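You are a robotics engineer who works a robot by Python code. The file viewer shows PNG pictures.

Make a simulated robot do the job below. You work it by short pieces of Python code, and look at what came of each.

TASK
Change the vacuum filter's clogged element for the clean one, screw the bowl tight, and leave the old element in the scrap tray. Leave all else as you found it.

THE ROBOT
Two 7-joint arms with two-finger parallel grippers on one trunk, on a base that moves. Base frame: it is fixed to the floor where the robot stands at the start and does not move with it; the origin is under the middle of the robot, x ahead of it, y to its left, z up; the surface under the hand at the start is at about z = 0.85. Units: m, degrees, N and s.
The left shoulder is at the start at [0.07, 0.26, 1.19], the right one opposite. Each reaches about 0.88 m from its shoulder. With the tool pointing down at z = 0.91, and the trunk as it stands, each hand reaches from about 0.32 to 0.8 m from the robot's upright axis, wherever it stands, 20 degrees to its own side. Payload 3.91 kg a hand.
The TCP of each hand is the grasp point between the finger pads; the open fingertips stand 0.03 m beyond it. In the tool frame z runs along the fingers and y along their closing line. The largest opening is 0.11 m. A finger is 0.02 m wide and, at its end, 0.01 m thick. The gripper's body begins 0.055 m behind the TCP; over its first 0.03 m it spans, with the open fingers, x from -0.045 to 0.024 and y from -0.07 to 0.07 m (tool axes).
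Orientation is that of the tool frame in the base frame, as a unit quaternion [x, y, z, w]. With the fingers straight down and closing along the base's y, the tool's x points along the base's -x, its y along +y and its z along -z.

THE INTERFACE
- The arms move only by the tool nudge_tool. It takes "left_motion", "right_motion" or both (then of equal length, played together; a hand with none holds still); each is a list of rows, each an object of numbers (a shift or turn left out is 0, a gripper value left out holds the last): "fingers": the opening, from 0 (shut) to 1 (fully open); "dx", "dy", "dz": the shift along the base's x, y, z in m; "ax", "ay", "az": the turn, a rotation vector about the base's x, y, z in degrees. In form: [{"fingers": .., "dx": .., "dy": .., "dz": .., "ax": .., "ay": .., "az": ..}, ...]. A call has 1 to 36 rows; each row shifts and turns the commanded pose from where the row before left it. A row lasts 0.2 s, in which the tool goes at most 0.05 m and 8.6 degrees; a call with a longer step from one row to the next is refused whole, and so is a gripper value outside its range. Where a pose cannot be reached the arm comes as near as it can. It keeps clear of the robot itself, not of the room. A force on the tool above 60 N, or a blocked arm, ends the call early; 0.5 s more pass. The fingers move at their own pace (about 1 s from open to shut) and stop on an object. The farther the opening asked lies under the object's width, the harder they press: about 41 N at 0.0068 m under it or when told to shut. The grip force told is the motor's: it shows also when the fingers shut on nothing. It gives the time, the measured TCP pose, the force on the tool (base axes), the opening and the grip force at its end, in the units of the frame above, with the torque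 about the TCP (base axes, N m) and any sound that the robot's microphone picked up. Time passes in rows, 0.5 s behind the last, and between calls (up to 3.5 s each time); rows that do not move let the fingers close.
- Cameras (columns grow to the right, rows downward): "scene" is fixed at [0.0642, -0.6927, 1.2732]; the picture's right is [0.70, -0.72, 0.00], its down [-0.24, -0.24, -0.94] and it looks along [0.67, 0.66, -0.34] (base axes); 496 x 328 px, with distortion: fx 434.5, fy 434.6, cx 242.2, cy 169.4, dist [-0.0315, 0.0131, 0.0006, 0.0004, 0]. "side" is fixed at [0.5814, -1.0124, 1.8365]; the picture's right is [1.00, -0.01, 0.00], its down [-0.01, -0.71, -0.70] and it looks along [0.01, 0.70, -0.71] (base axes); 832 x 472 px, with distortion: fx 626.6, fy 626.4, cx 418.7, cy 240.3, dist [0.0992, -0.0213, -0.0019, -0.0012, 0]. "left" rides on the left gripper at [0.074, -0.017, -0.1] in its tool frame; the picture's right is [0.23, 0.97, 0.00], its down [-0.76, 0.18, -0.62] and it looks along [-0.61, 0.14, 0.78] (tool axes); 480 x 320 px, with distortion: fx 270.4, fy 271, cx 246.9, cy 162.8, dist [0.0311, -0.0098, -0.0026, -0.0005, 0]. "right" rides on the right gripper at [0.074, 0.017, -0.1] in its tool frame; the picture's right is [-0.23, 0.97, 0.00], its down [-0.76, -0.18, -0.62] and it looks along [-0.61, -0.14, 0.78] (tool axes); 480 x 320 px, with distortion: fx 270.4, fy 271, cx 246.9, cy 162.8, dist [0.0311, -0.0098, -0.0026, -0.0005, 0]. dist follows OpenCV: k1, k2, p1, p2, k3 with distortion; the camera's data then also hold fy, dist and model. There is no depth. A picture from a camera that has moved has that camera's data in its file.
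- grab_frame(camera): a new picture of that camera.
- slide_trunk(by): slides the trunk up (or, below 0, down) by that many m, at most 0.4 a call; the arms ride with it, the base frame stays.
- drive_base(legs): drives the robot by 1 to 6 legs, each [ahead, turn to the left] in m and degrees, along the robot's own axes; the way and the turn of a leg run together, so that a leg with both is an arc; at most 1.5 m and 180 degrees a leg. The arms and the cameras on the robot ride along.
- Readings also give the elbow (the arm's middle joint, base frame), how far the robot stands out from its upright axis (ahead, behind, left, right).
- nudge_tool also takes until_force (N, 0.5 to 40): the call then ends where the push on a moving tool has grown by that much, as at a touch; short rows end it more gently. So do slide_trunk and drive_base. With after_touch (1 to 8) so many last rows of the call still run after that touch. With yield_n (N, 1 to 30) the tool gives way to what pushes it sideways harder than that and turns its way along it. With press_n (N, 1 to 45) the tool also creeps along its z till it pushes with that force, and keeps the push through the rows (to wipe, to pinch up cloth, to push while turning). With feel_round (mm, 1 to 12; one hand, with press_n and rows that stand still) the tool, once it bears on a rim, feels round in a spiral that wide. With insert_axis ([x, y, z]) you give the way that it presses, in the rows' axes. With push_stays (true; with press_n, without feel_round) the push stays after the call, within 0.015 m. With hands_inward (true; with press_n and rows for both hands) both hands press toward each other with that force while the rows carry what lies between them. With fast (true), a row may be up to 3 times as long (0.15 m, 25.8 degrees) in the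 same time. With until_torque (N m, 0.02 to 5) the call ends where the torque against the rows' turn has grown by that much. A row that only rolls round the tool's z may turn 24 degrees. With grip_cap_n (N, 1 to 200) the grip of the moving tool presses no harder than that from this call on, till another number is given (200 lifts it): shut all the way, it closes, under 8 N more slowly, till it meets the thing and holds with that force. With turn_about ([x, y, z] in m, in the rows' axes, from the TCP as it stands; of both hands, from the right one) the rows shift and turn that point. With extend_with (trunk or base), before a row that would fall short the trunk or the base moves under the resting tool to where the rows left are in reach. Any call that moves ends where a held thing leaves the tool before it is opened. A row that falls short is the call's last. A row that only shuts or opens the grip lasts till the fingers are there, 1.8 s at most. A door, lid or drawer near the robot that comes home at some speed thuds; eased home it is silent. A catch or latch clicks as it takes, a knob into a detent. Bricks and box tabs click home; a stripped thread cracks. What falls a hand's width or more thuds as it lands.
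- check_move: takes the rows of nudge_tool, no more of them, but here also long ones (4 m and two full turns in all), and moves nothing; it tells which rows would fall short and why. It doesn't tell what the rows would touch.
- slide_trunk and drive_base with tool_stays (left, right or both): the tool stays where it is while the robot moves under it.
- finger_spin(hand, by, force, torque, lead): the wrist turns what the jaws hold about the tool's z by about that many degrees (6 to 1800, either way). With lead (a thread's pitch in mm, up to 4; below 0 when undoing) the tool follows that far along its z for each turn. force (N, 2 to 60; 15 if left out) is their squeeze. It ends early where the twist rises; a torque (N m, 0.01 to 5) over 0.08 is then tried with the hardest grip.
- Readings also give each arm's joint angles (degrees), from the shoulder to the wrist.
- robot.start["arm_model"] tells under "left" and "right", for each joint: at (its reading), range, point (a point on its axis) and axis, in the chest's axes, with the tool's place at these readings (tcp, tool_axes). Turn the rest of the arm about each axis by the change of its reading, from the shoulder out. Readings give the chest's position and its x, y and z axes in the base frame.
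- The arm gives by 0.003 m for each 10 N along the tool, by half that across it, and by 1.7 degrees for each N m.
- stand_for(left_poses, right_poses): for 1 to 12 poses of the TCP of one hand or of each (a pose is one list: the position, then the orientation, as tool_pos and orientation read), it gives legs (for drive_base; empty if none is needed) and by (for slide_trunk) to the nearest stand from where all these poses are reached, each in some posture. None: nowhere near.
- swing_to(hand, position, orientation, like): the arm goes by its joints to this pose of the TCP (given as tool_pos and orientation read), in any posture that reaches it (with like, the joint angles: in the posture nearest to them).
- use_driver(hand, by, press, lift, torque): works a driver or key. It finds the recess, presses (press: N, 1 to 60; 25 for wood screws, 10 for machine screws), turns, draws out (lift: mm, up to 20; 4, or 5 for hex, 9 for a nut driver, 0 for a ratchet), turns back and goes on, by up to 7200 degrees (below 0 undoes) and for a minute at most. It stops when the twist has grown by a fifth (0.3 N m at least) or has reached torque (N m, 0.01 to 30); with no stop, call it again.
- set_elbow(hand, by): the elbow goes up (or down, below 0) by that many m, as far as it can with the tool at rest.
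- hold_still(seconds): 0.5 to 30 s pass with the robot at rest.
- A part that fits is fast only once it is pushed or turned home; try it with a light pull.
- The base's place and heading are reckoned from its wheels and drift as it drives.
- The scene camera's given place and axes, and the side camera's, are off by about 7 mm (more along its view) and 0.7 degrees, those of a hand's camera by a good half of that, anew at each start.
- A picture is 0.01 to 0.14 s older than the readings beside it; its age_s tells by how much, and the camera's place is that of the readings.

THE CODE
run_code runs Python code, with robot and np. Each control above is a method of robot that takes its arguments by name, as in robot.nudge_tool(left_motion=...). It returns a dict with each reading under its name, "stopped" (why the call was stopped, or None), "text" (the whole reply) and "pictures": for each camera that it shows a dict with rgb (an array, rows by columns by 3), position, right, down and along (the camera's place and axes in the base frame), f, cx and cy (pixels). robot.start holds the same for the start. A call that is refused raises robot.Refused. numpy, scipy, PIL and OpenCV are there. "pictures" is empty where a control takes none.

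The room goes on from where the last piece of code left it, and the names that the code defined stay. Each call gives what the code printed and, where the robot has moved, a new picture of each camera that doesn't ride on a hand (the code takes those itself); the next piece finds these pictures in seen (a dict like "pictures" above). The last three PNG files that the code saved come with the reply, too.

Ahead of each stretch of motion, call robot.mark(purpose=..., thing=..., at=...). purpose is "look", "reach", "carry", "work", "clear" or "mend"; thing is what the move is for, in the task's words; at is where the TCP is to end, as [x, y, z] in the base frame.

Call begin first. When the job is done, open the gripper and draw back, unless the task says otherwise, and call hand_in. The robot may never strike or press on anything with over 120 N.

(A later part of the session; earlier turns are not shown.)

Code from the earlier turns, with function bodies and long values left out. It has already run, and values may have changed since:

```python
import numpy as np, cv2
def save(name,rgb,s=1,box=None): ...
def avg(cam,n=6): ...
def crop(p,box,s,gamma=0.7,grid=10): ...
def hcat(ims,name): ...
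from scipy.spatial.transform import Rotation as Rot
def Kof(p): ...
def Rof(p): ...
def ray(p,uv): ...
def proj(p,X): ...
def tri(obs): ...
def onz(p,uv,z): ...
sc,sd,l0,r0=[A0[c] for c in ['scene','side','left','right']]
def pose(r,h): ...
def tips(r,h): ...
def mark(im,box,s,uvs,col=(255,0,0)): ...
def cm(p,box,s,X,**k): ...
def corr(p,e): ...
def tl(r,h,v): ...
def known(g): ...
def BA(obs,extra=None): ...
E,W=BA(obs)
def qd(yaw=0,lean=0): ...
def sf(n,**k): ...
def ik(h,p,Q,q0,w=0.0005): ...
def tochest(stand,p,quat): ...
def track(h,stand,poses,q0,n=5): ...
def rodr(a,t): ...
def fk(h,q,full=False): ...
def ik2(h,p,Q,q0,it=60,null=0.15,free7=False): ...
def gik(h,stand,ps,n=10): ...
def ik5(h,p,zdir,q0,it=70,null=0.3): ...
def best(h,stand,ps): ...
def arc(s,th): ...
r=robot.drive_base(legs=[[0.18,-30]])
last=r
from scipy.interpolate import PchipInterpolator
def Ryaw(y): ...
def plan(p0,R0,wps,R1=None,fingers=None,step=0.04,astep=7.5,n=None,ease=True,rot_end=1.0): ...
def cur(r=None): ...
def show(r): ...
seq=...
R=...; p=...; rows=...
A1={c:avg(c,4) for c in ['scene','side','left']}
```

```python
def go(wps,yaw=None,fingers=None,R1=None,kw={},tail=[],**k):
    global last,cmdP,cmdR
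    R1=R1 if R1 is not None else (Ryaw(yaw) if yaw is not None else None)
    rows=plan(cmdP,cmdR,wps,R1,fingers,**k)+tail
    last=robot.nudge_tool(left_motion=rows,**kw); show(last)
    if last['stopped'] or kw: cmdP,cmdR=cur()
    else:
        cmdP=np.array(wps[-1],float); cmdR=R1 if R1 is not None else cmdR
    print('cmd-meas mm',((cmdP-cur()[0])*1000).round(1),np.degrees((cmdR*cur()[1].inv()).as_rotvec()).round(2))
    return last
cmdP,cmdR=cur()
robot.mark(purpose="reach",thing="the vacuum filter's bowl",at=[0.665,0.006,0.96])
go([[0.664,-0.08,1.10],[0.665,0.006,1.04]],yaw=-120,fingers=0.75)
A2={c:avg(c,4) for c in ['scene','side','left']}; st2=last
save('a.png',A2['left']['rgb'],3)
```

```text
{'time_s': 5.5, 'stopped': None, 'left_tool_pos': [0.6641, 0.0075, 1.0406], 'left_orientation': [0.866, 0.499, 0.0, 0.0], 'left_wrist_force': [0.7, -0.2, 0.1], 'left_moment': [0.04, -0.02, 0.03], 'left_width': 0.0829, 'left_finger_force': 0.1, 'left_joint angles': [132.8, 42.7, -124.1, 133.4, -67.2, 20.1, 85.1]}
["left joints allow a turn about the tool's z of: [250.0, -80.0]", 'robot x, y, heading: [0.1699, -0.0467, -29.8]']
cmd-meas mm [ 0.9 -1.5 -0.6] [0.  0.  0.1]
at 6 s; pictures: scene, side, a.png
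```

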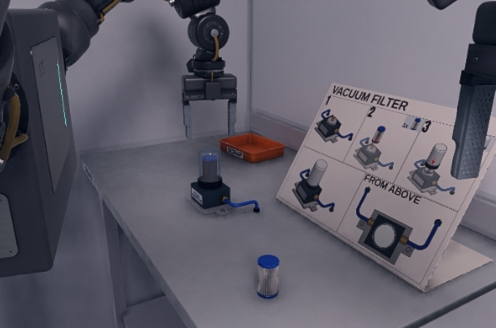

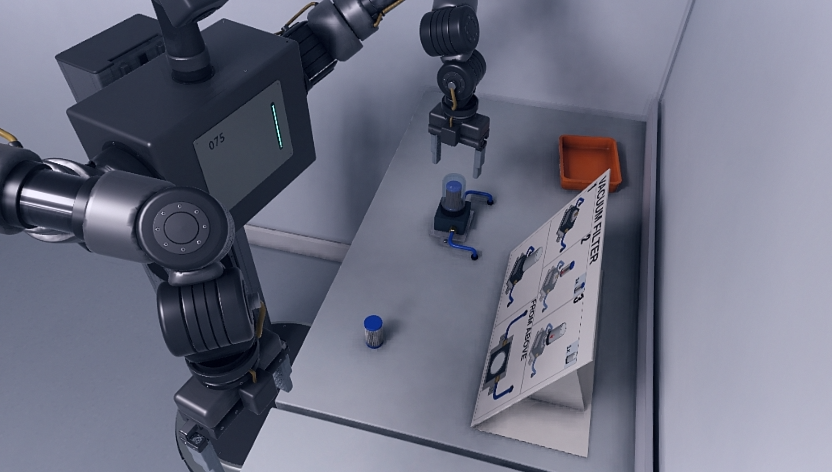

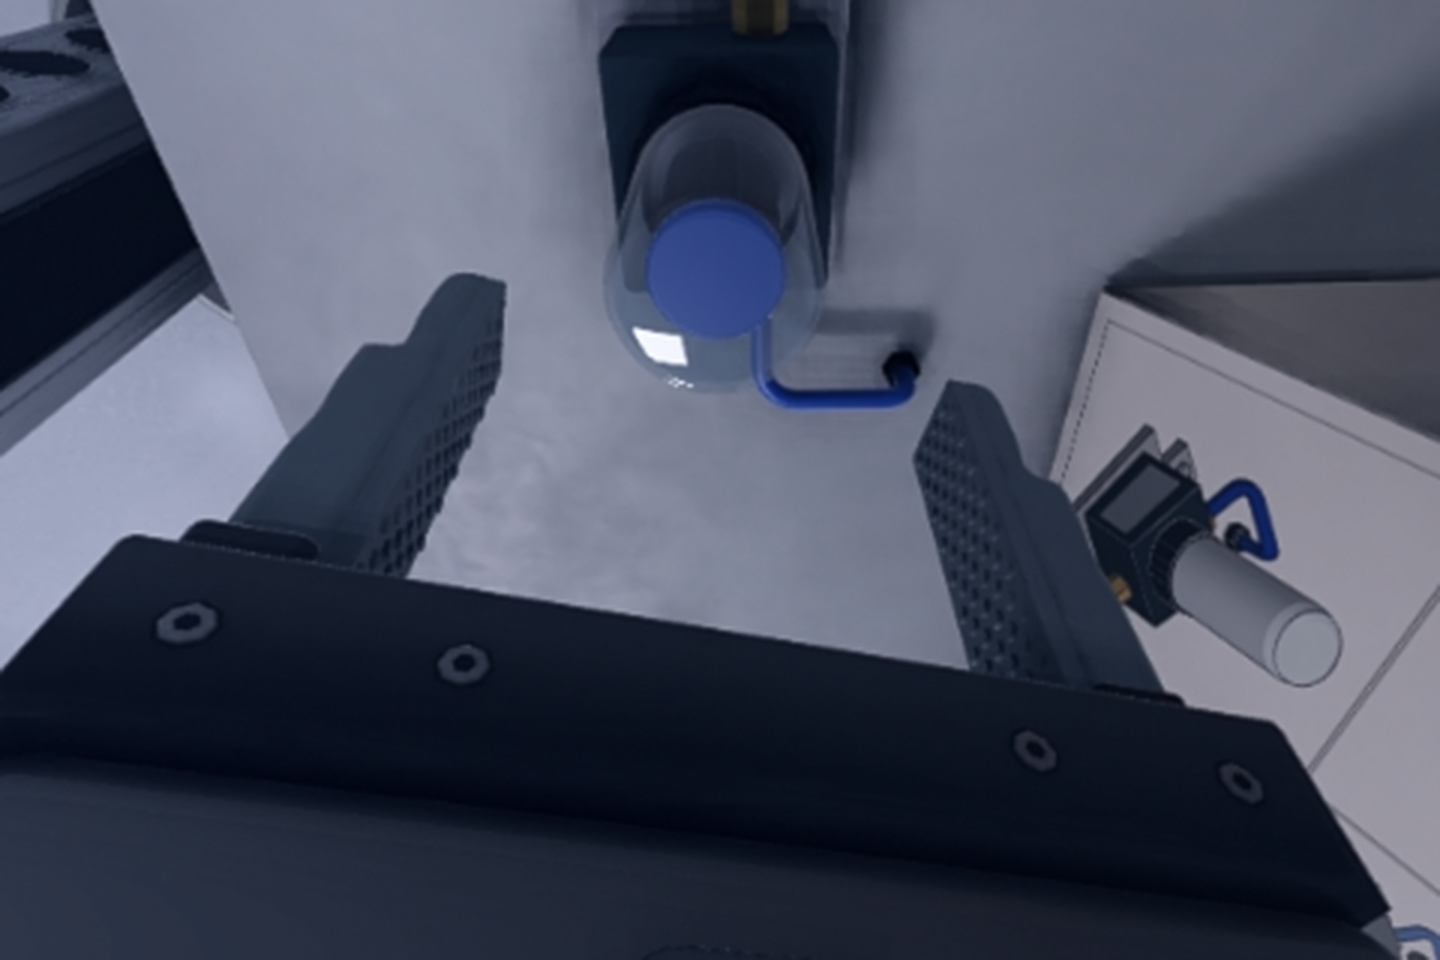

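```python
def circ(c,r,z,n=48):
    t=np.linspace(0,2*np.pi,n,endpoint=False); return np.c_[c[0]+r*np.cos(t),c[1]+r*np.sin(t),np.full(n,z)]
l2=corr(A2['left'],E['left']); s2=corr(A2['scene'],E['scene']); d2=corr(A2['side'],E['side'])
c=W['old']
X=np.vstack([circ(c,.016,c[2]),circ(c,.025,.911),tips(st2,'left')])
cm(l2,(150,0,330,165),7,X,gamma=.5).save('a.png')
cm(s2,(175,95,250,215),9,X).save('b.png')
cm(d2,(420,130,500,240),9,X).save('c.png')
```

```text
at 6 s; pictures: a.png, b.png, c.png
```

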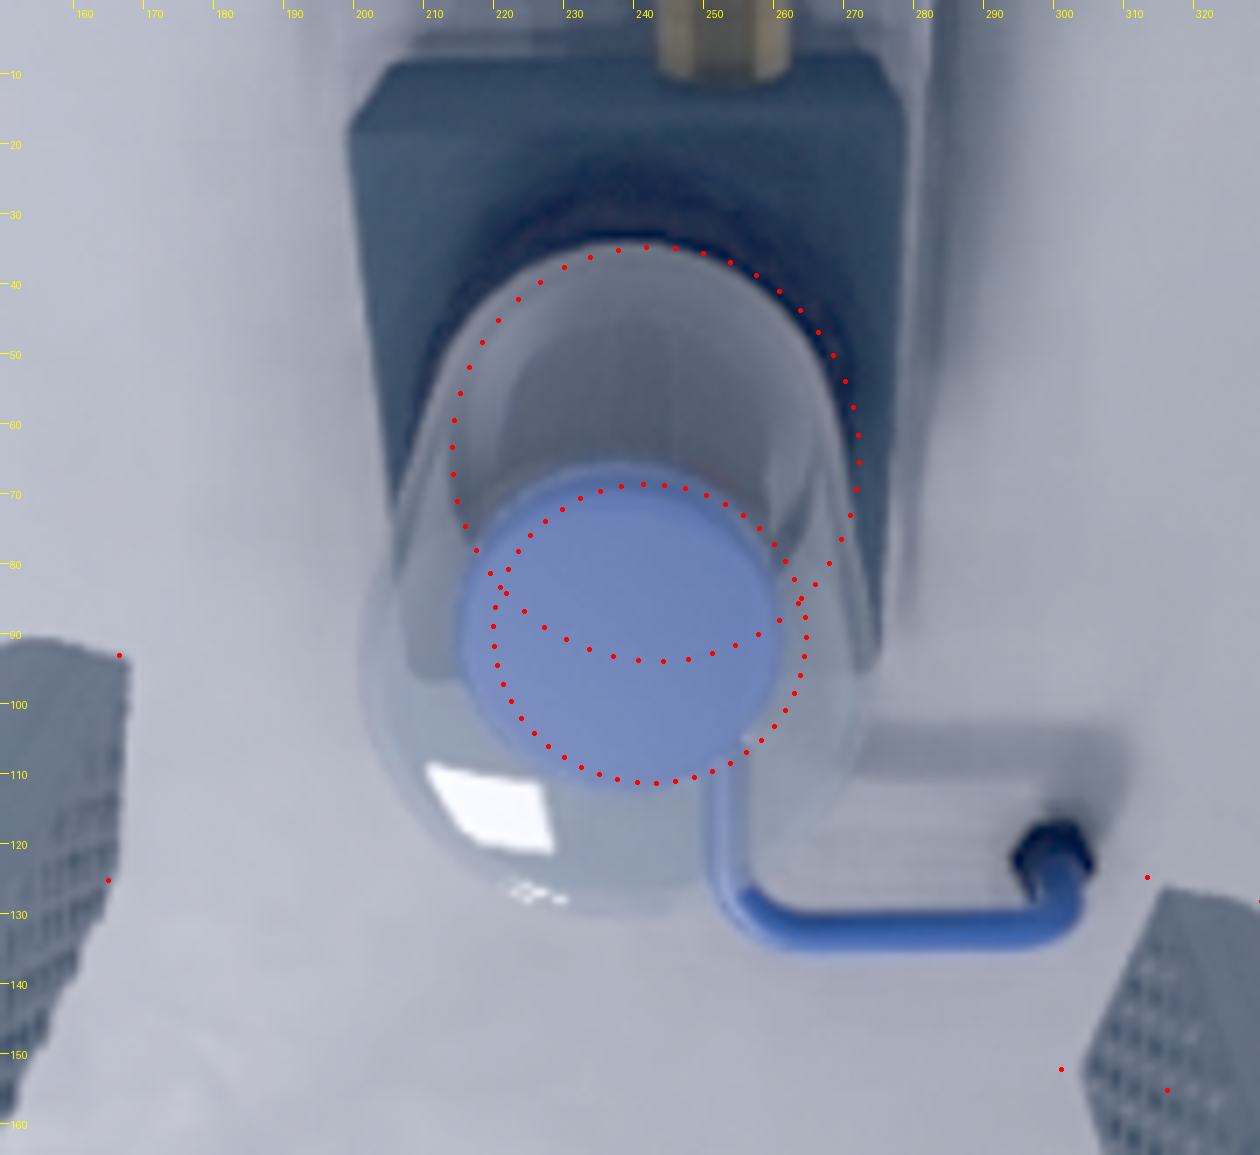

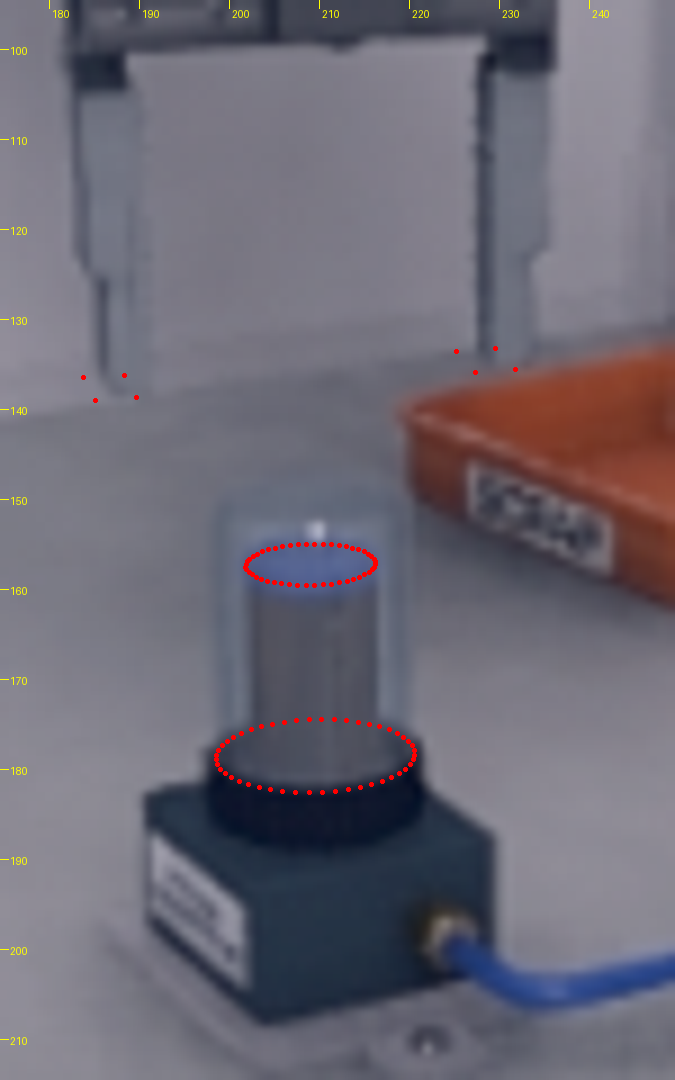

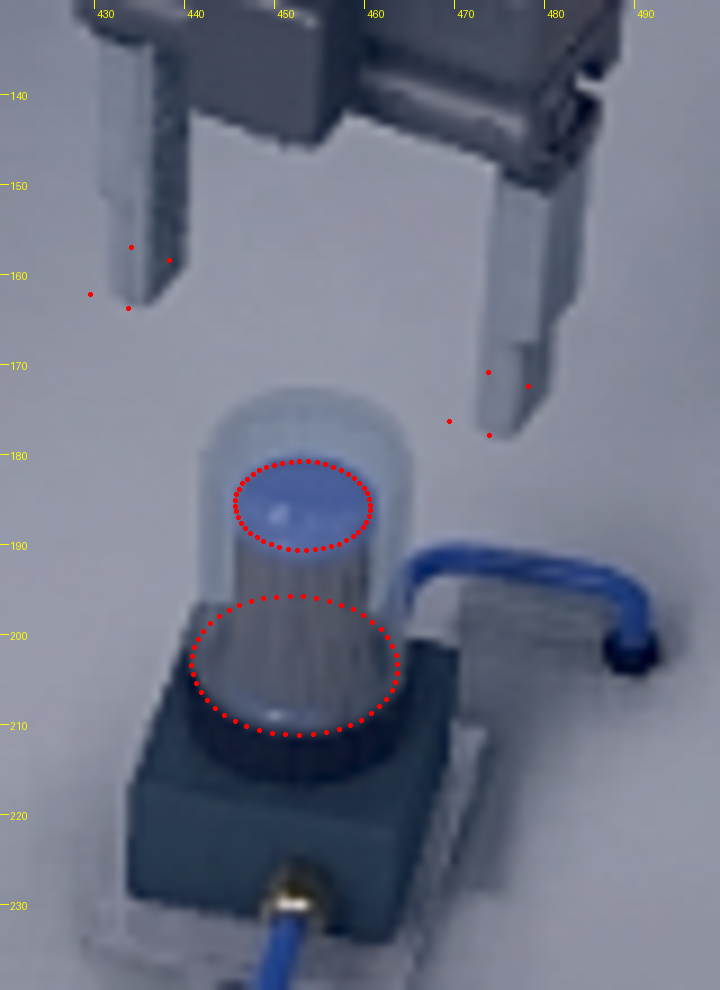

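```python
off=cmdP-cur()[0]
go([[0.6612,0.0063,1.0],[0.661,0.0063,0.955]],step=0.025,fingers=0.62)
A3={c:avg(c,4) for c in ['scene','side','left']}; st3=last
l3=corr(A3['left'],E['left']); s3=corr(A3['scene'],E['scene']); d3=corr(A3['side'],E['side'])
t3=cur()[0]
X=np.vstack([circ(t3,.016,.9617),circ(t3,.025,.911),tips(st3,'left')])
cm(l3,(140,40,340,240),6,X,gamma=.5).save('a.png')
hcat([crop(s3,(175,110,250,215),9),crop(d3,(420,150,500,240),9)],'b.png')
```

```text
{'time_s': 7.0, 'stopped': None, 'left_tool_pos': [0.6598, 0.0069, 0.9548], 'left_orientation': [0.866, 0.499, 0.001, -0.001], 'left_wrist_force': [0.1, -0.3, -0.2], 'left_moment': [0.01, 0.0, -0.02], 'left_width': 0.0679, 'left_finger_force': 0.1, 'left_joint angles': [118.4, 42.4, -124.7, 134.1, -65.5, 5.1, 86.1]}
["left joints allow a turn about the tool's z of: [250.0, -80.0]", 'robot x, y, heading: [0.1699, -0.0467, -29.8]']
cmd-meas mm [ 1.2 -0.6  0.2] [-0.16  0.04  0.1 ]
at 7 s; pictures: scene, side, a.png, b.png
```

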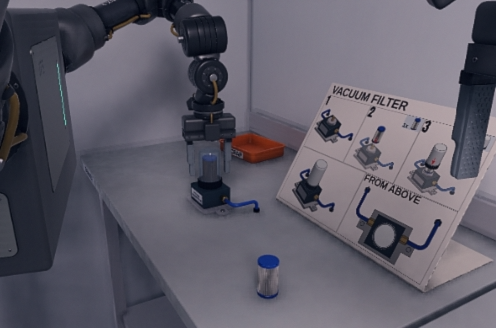

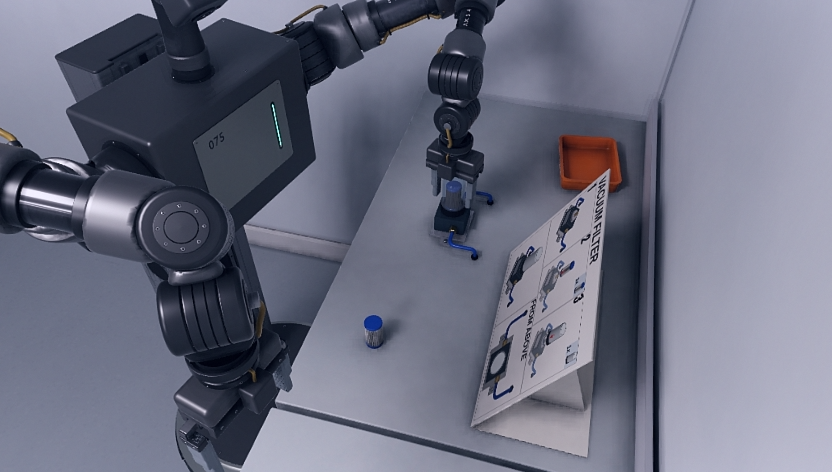

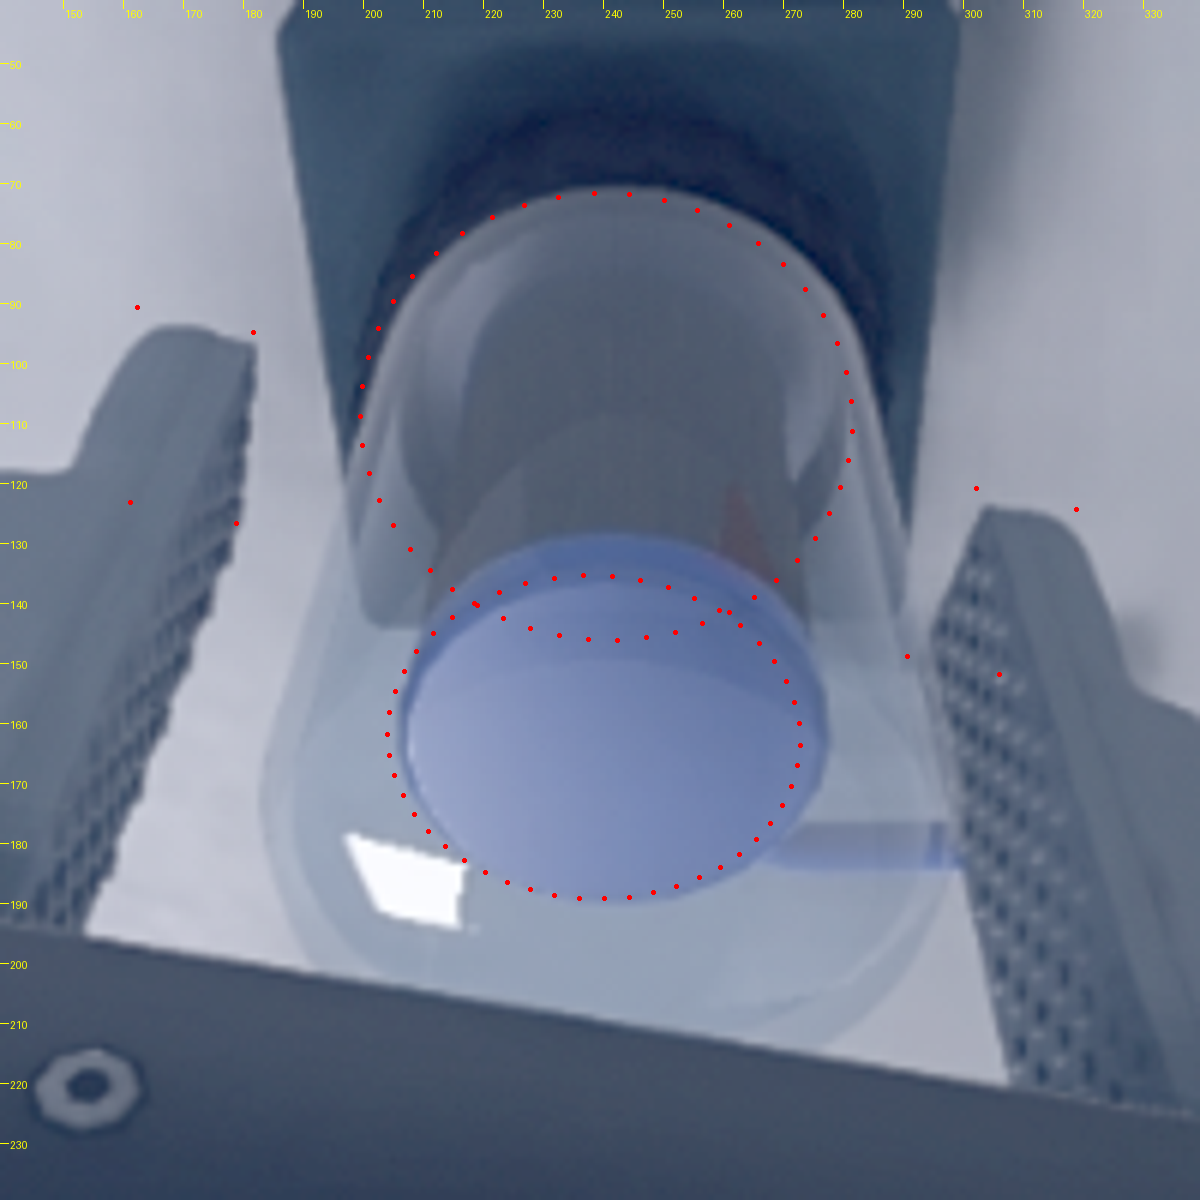

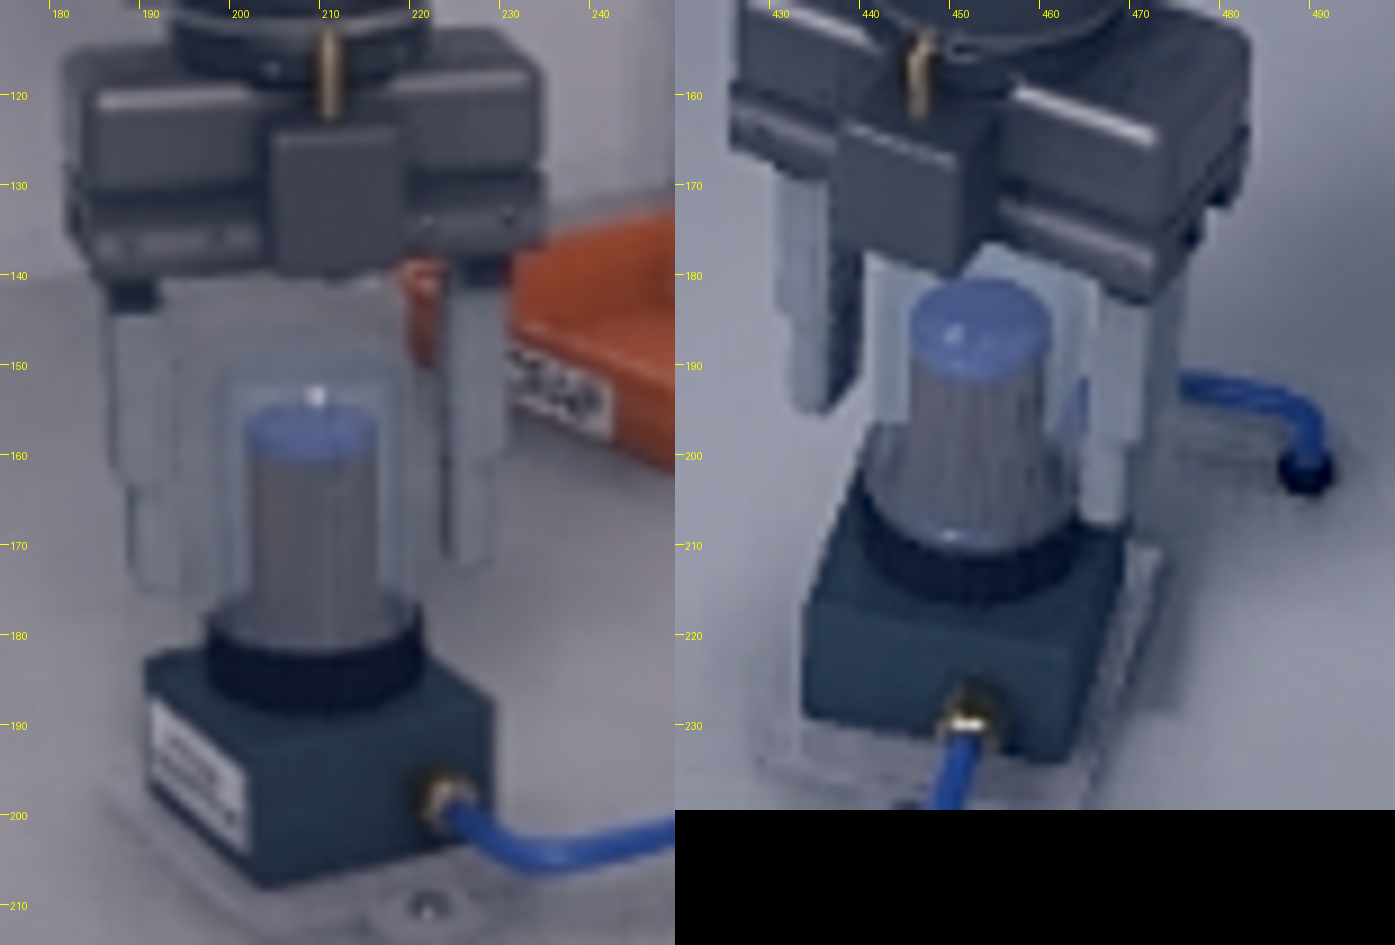

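```python
last=robot.nudge_tool(left_motion=[dict(dx=0.0006,dy=-0.0003,fingers=0.35),dict(fingers=0.35),dict(fingers=0.35),dict(fingers=0.35)]); show(last)
cmdP=cmdP+[0.0006,-0.0003,0]
A4={c:avg(c,4) for c in ['scene','side','left']}; st4=last
save('a.png',A4['left']['rgb'],2)
print(last['text'])
```

```text
{'time_s': 8.4, 'stopped': None, 'left_tool_pos': [0.6607, 0.0074, 0.9541], 'left_orientation': [0.866, 0.499, 0.0, 0.0], 'left_wrist_force': [-2.4, 0.9, 0.7], 'left_moment': [0.01, 0.02, -0.01], 'left_width': 0.0496, 'left_finger_force': 41.0, 'left_joint angles': [118.3, 42.3, -124.6, 133.8, -65.5, 5.2, 85.9]}
["left joints allow a turn about the tool's z of: [250.0, -80.0]", 'robot x, y, heading: [0.1699, -0.0467, -29.8]']
time_s: 8.4
left_tool_pos: [0.6607, 0.0074, 0.9541]
left_orientation: [0.866, 0.499, 0.0, 0.0]
left_wrist_force: [-2.4, 0.9, 0.7]
left_mean force: [-2.25, 1.55, 0.28]
left_moment: [0.01, 0.02, -0.01]
left_width: 0.0496
left_finger_force: 41.0
left_joint angles: [118.3, 42.3, -124.6, 133.8, -65.5, 5.2, 85.9]
left_elbow: [0.7155, 0.2153, 1.3136]
right_tool_pos: [0.3864, -0.6404, 1.1782]
right_orientation: [0.256, 0.967, 0.0, 0.001]
right_wrist_force: [-0.7, 0.7, 0.8]
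right_mean force: [-0.3, -0.07, 0.0]
right_moment: [0.01, 0.02, 0.01]
right_width: 0.1103
right_finger_force: 0.0
right_joint angles: [-25.0, 146.1, 25.3, 100.2, -65.0, 45.3, 136.3]
right_elbow: [0.1413, -0.5607, 1.4733]
left joints allow a turn about the tool's z of: [250.0, -80.0]
trunk travel left (down, up): [-0.7, 0.24]
robot x, y, heading: [0.1699, -0.0467, -29.8]
stands out: [0.536, 0.284, 0.575, 0.542]
chest position: [0.1711, -0.0467, 1.19]
chest axes: [[0.8684, -0.4959, 0.0003], [0.4959, 0.8684, 0.0], [-0.0003, 0.0001, 1.0]]
at 8 s; pictures: scene, side, a.png
```

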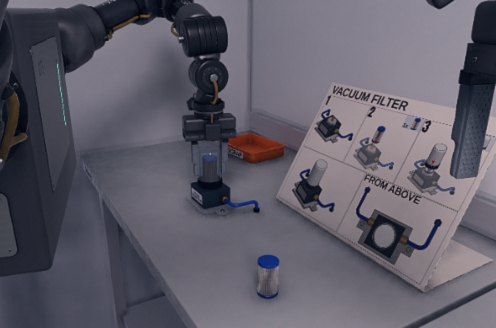

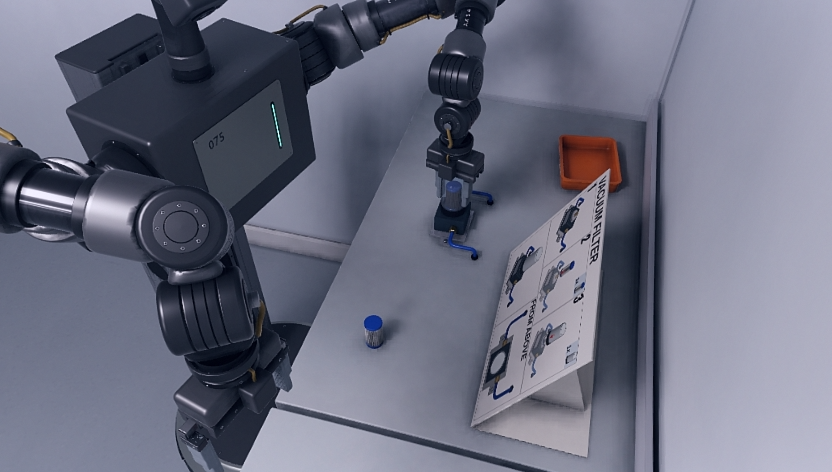

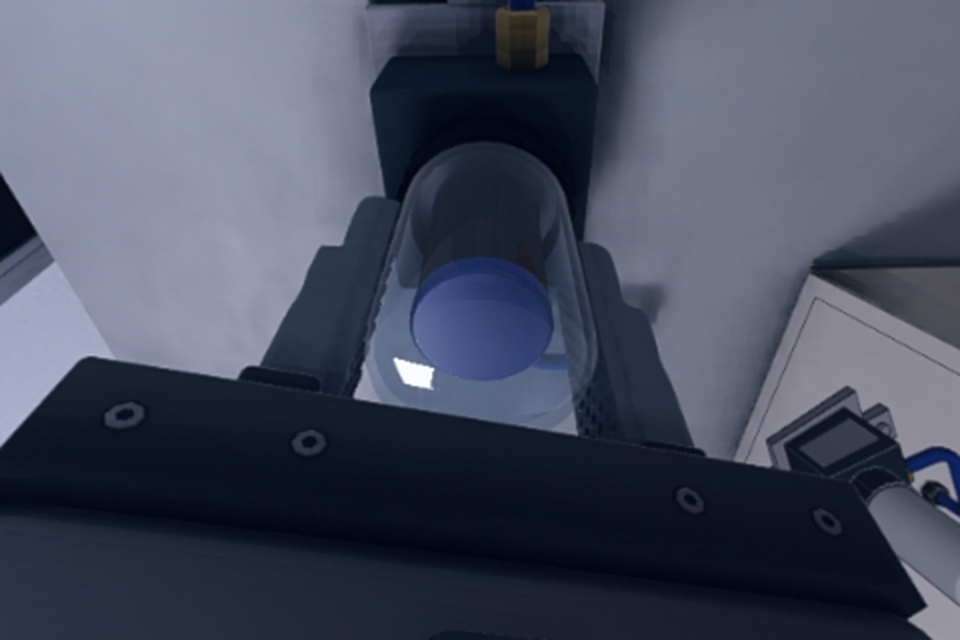

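```python
robot.mark(purpose="work",thing="the bowl (unscrew)",at=[0.6607,0.0074,0.962])
last=robot.finger_spin(hand='left',by=-1440,force=30,torque=2.0,lead=-3)
print(last['text'])
A5={c:avg(c,4) for c in ['scene','side','left']}; st5=last
save('a.png',A5['left']['rgb'],2)
hcat([crop(A5['scene'],(175,110,250,215),9),crop(A5['side'],(420,150,500,240),9)],'b.png')
```

```text
time_s: 83.3
left_tool_pos: [0.6612, 0.0084, 0.9618]
left_orientation: [0.497, 0.868, -0.001, 0.001]
left_wrist_force: [0.7, 0.8, 0.4]
left_mean force: [-0.07, -0.24, -0.07]
left_moment: [0.02, -0.01, 0.02]
left_width: 0.0743
left_finger_force: 0.1
left_joint angles: [104.5, 47.5, -99.9, 134.6, -83.7, 7.4, 146.7]
left_elbow: [0.7244, 0.2377, 1.2519]
right_tool_pos: [0.3868, -0.6406, 1.178]
right_orientation: [0.257, 0.966, 0.0, 0.0]
right_wrist_force: [-0.2, 0.6, -0.9]
right_mean force: [-0.02, -0.17, 0.03]
right_moment: [0.01, 0.02, 0.0]
right_width: 0.1103
right_finger_force: 0.1
right_joint angles: [-24.7, 146.5, 25.1, 99.7, -65.4, 46.0, 135.7]
right_elbow: [0.1399, -0.5593, 1.4654]
trunk travel left (down, up): [-0.695, 0.245]
robot x, y, heading: [0.1699, -0.0467, -29.8]
stands out: [0.537, 0.284, 0.589, 0.539]
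chest position: [0.1722, -0.0467, 1.1863]
chest axes: [[0.8684, -0.4959, -0.0001], [0.4959, 0.8684, 0.0], [0.0001, -0.0001, 1.0]]
fingers rolled: -960.0
strokes: 6
at 83 s; pictures: scene, side, a.png, b.png
```

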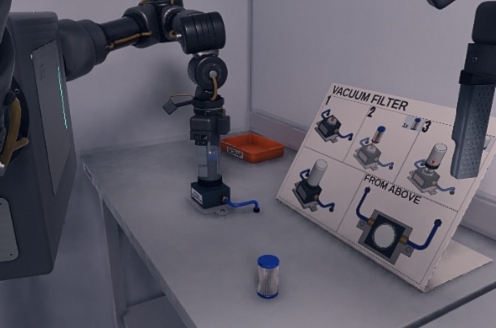

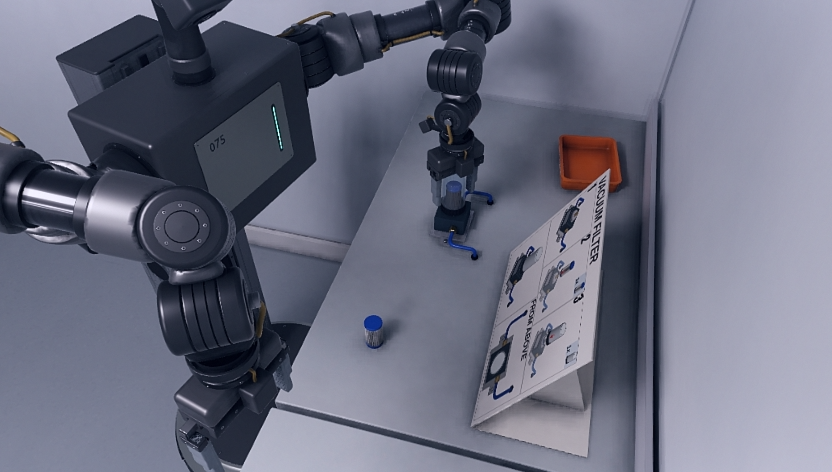

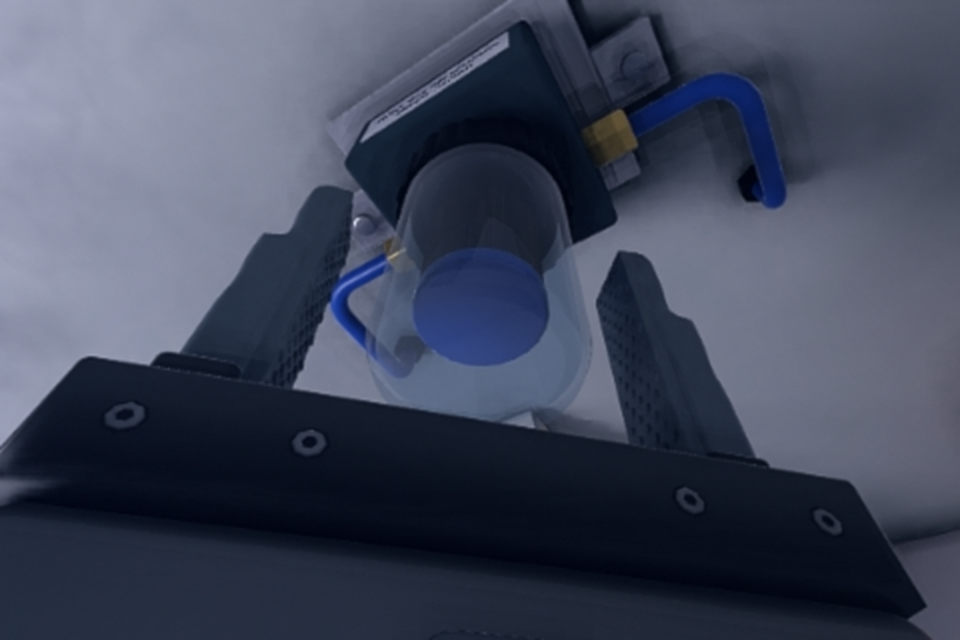

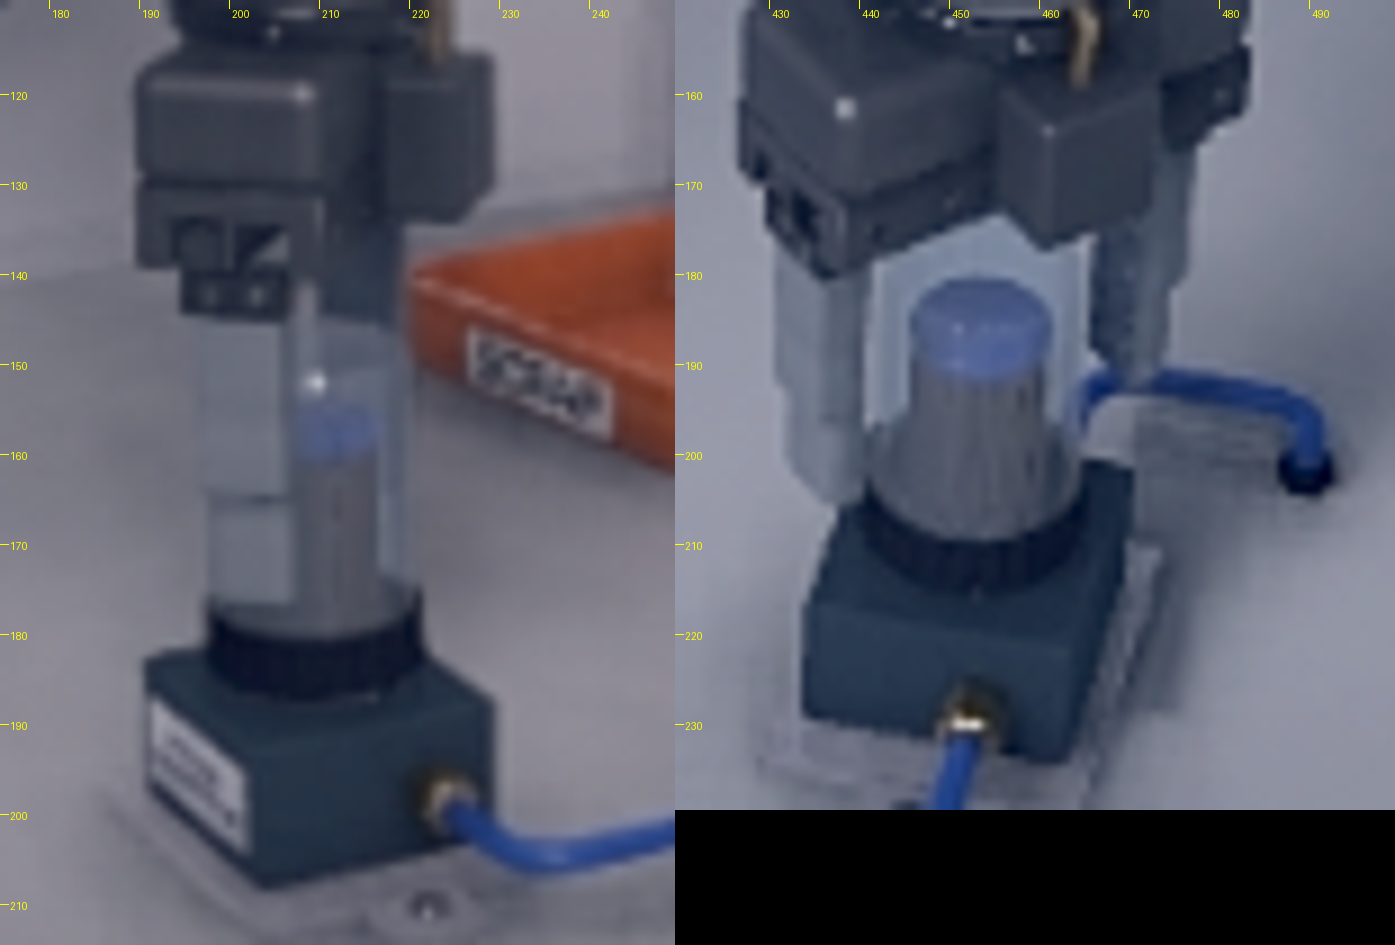

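```python
robot.mark(purpose="work",thing="the bowl (unscrew)",at=[0.661,0.008,0.966])
last=robot.finger_spin(hand='left',by=-960,force=20,torque=2.0,lead=-1.5)
print(last['text'])
A6={c:avg(c,4) for c in ['scene','side','left']}; st6=last
save('a.png',A6['left']['rgb'],2)
hcat([crop(A6['scene'],(175,110,250,215),9),crop(A6['side'],(420,150,500,240),9)],'b.png')
```

```text
time_s: 114.5
left_tool_pos: [0.661, 0.0079, 0.9693]
left_orientation: [0.496, 0.868, 0.002, -0.001]
left_wrist_force: [-0.5, 0.3, -1.2]
left_moment: [-0.03, 0.04, 0.04]
left_width: 0.0497
left_finger_force: 19.6
left_joint angles: [109.3, 46.8, -105.7, 134.4, -79.9, 8.5, 146.8]
left_elbow: [0.7187, 0.2345, 1.2738]
right_tool_pos: [0.3868, -0.6408, 1.178]
right_orientation: [0.257, 0.966, 0.0, 0.0]
right_wrist_force: [-0.3, 0.5, 0.8]
right_moment: [-0.02, 0.0, 0.02]
right_width: 0.1103
right_finger_force: 0.1
right_joint angles: [-24.8, 146.4, 25.2, 99.8, -65.3, 45.8, 135.9]
right_elbow: [0.1402, -0.5581, 1.468]
trunk travel left (down, up): [-0.698, 0.242]
robot x, y, heading: [0.1699, -0.0467, -29.8]
stands out: [0.537, 0.284, 0.589, 0.54]
chest position: [0.1703, -0.0462, 1.1867]
chest axes: [[0.8684, -0.4959, -0.0002], [0.4959, 0.8684, 0.0001], [0.0002, -0.0002, 1.0]]
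fingers rolled: -360.0
strokes: 3
stopped: it has come off its thread and is still held
at 114 s; pictures: scene, side, a.png, b.png
```

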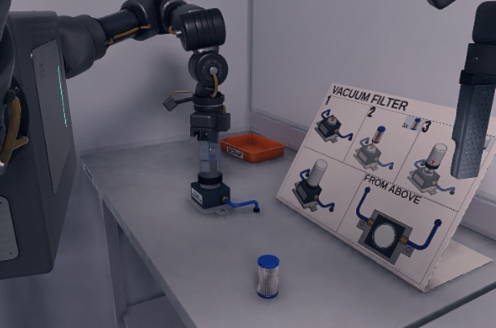

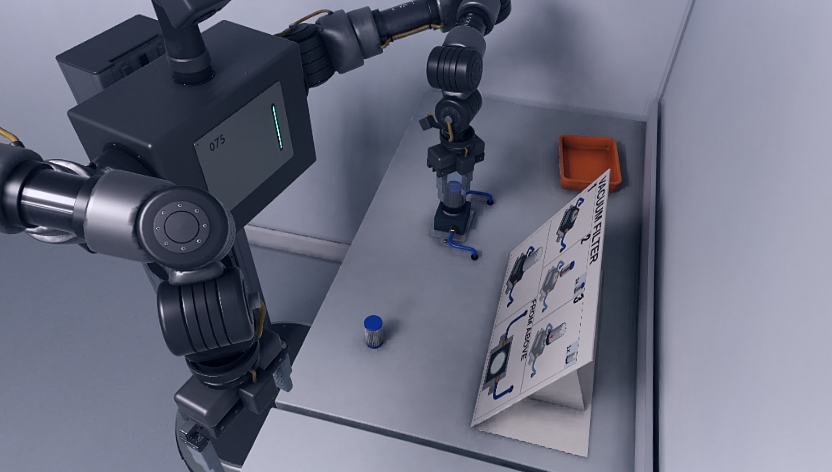

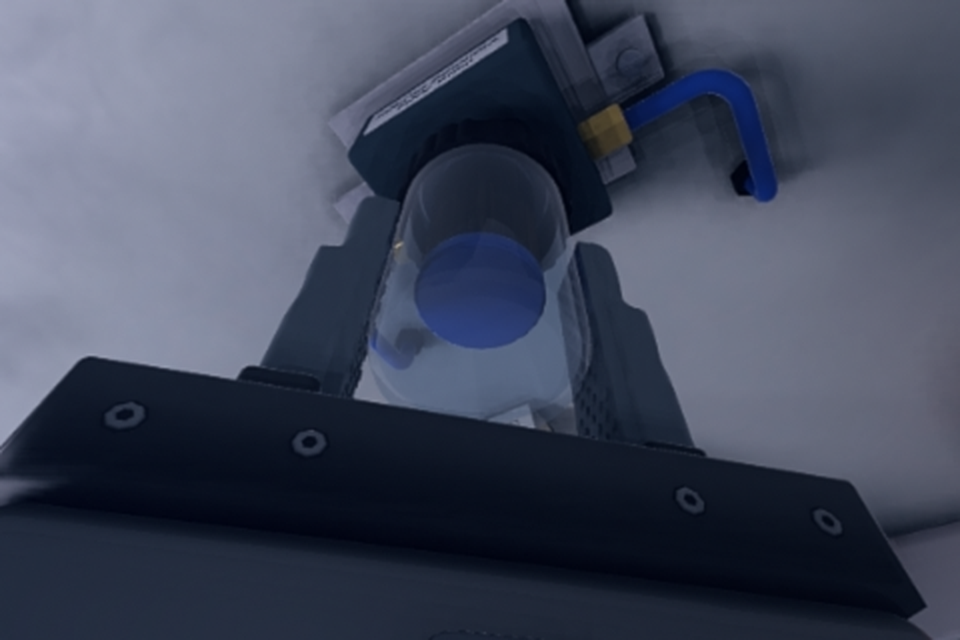

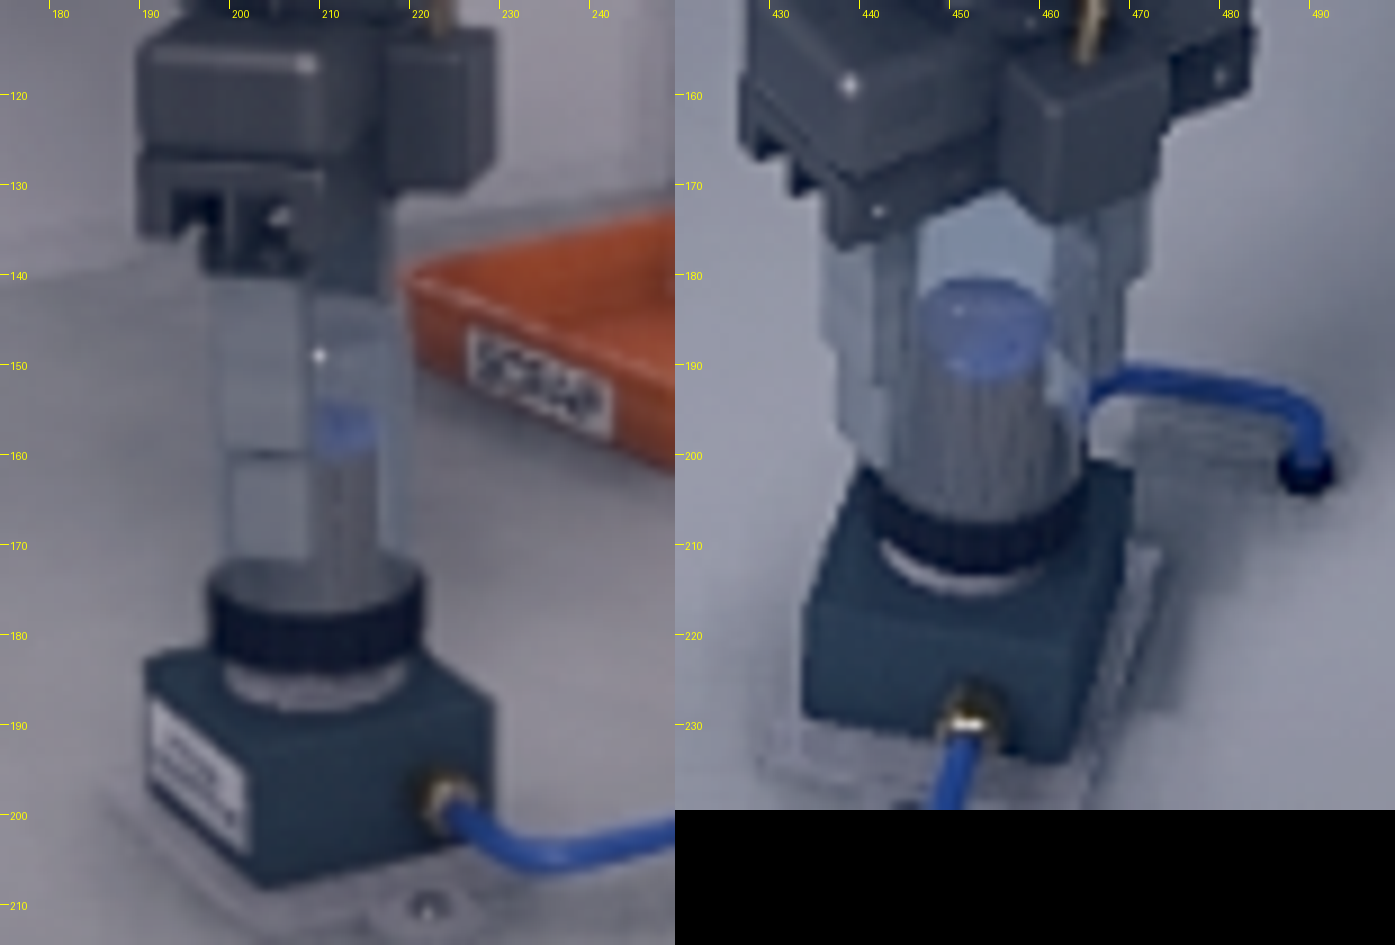

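```python
cmdP,cmdR=cur(); Fxy=cmdP[:2].copy(); YAW=-90
spot=np.array([0.585,-0.135])
robot.mark(purpose="carry",thing="the bowl",at=[0.585,-0.135,0.912])
go([[Fxy[0],Fxy[1],1.036],[0.645,-0.022,1.052],[0.600,-0.108,1.02],[*spot,0.965],[*spot,0.924]],yaw=YAW,step=0.028)
A7={c:avg(c,4) for c in ['scene','side','left']}; st7=last
save('a.png',A7['left']['rgb'],2)
hcat([crop(A7['scene'],(175,140,265,255),8),crop(A7['side'],(390,170,500,300),7)],'b.png')
```

```text
{'time_s': 117.5, 'stopped': 'stopped in row 13 (left hand): the held thing left the tool; the commanded pose is now the measured one', 'left_tool_pos': [0.5816, -0.1359, 0.9656], 'left_orientation': [0.699, 0.715, -0.003, -0.001], 'left_wrist_force': [-10.1, 3.3, 41.7], 'left_moment': [0.12, 0.31, 0.07], 'left_width': 0.0, 'left_finger_force': 31.5, 'left_joint angles': [112.8, 17.3, -112.1, 127.5, -64.8, 8.7, 139.0]}
["left joints allow a turn about the tool's z of: [310.0, -30.0]", 'robot x, y, heading: [0.1698, -0.0466, -29.8]', 'stopped in row 13 (left hand): the held thing left the tool; the commanded pose is now the measured one']
cmd-meas mm [0. 0. 0.] [0. 0. 0.]
at 118 s; pictures: scene, side, a.png, b.png
```

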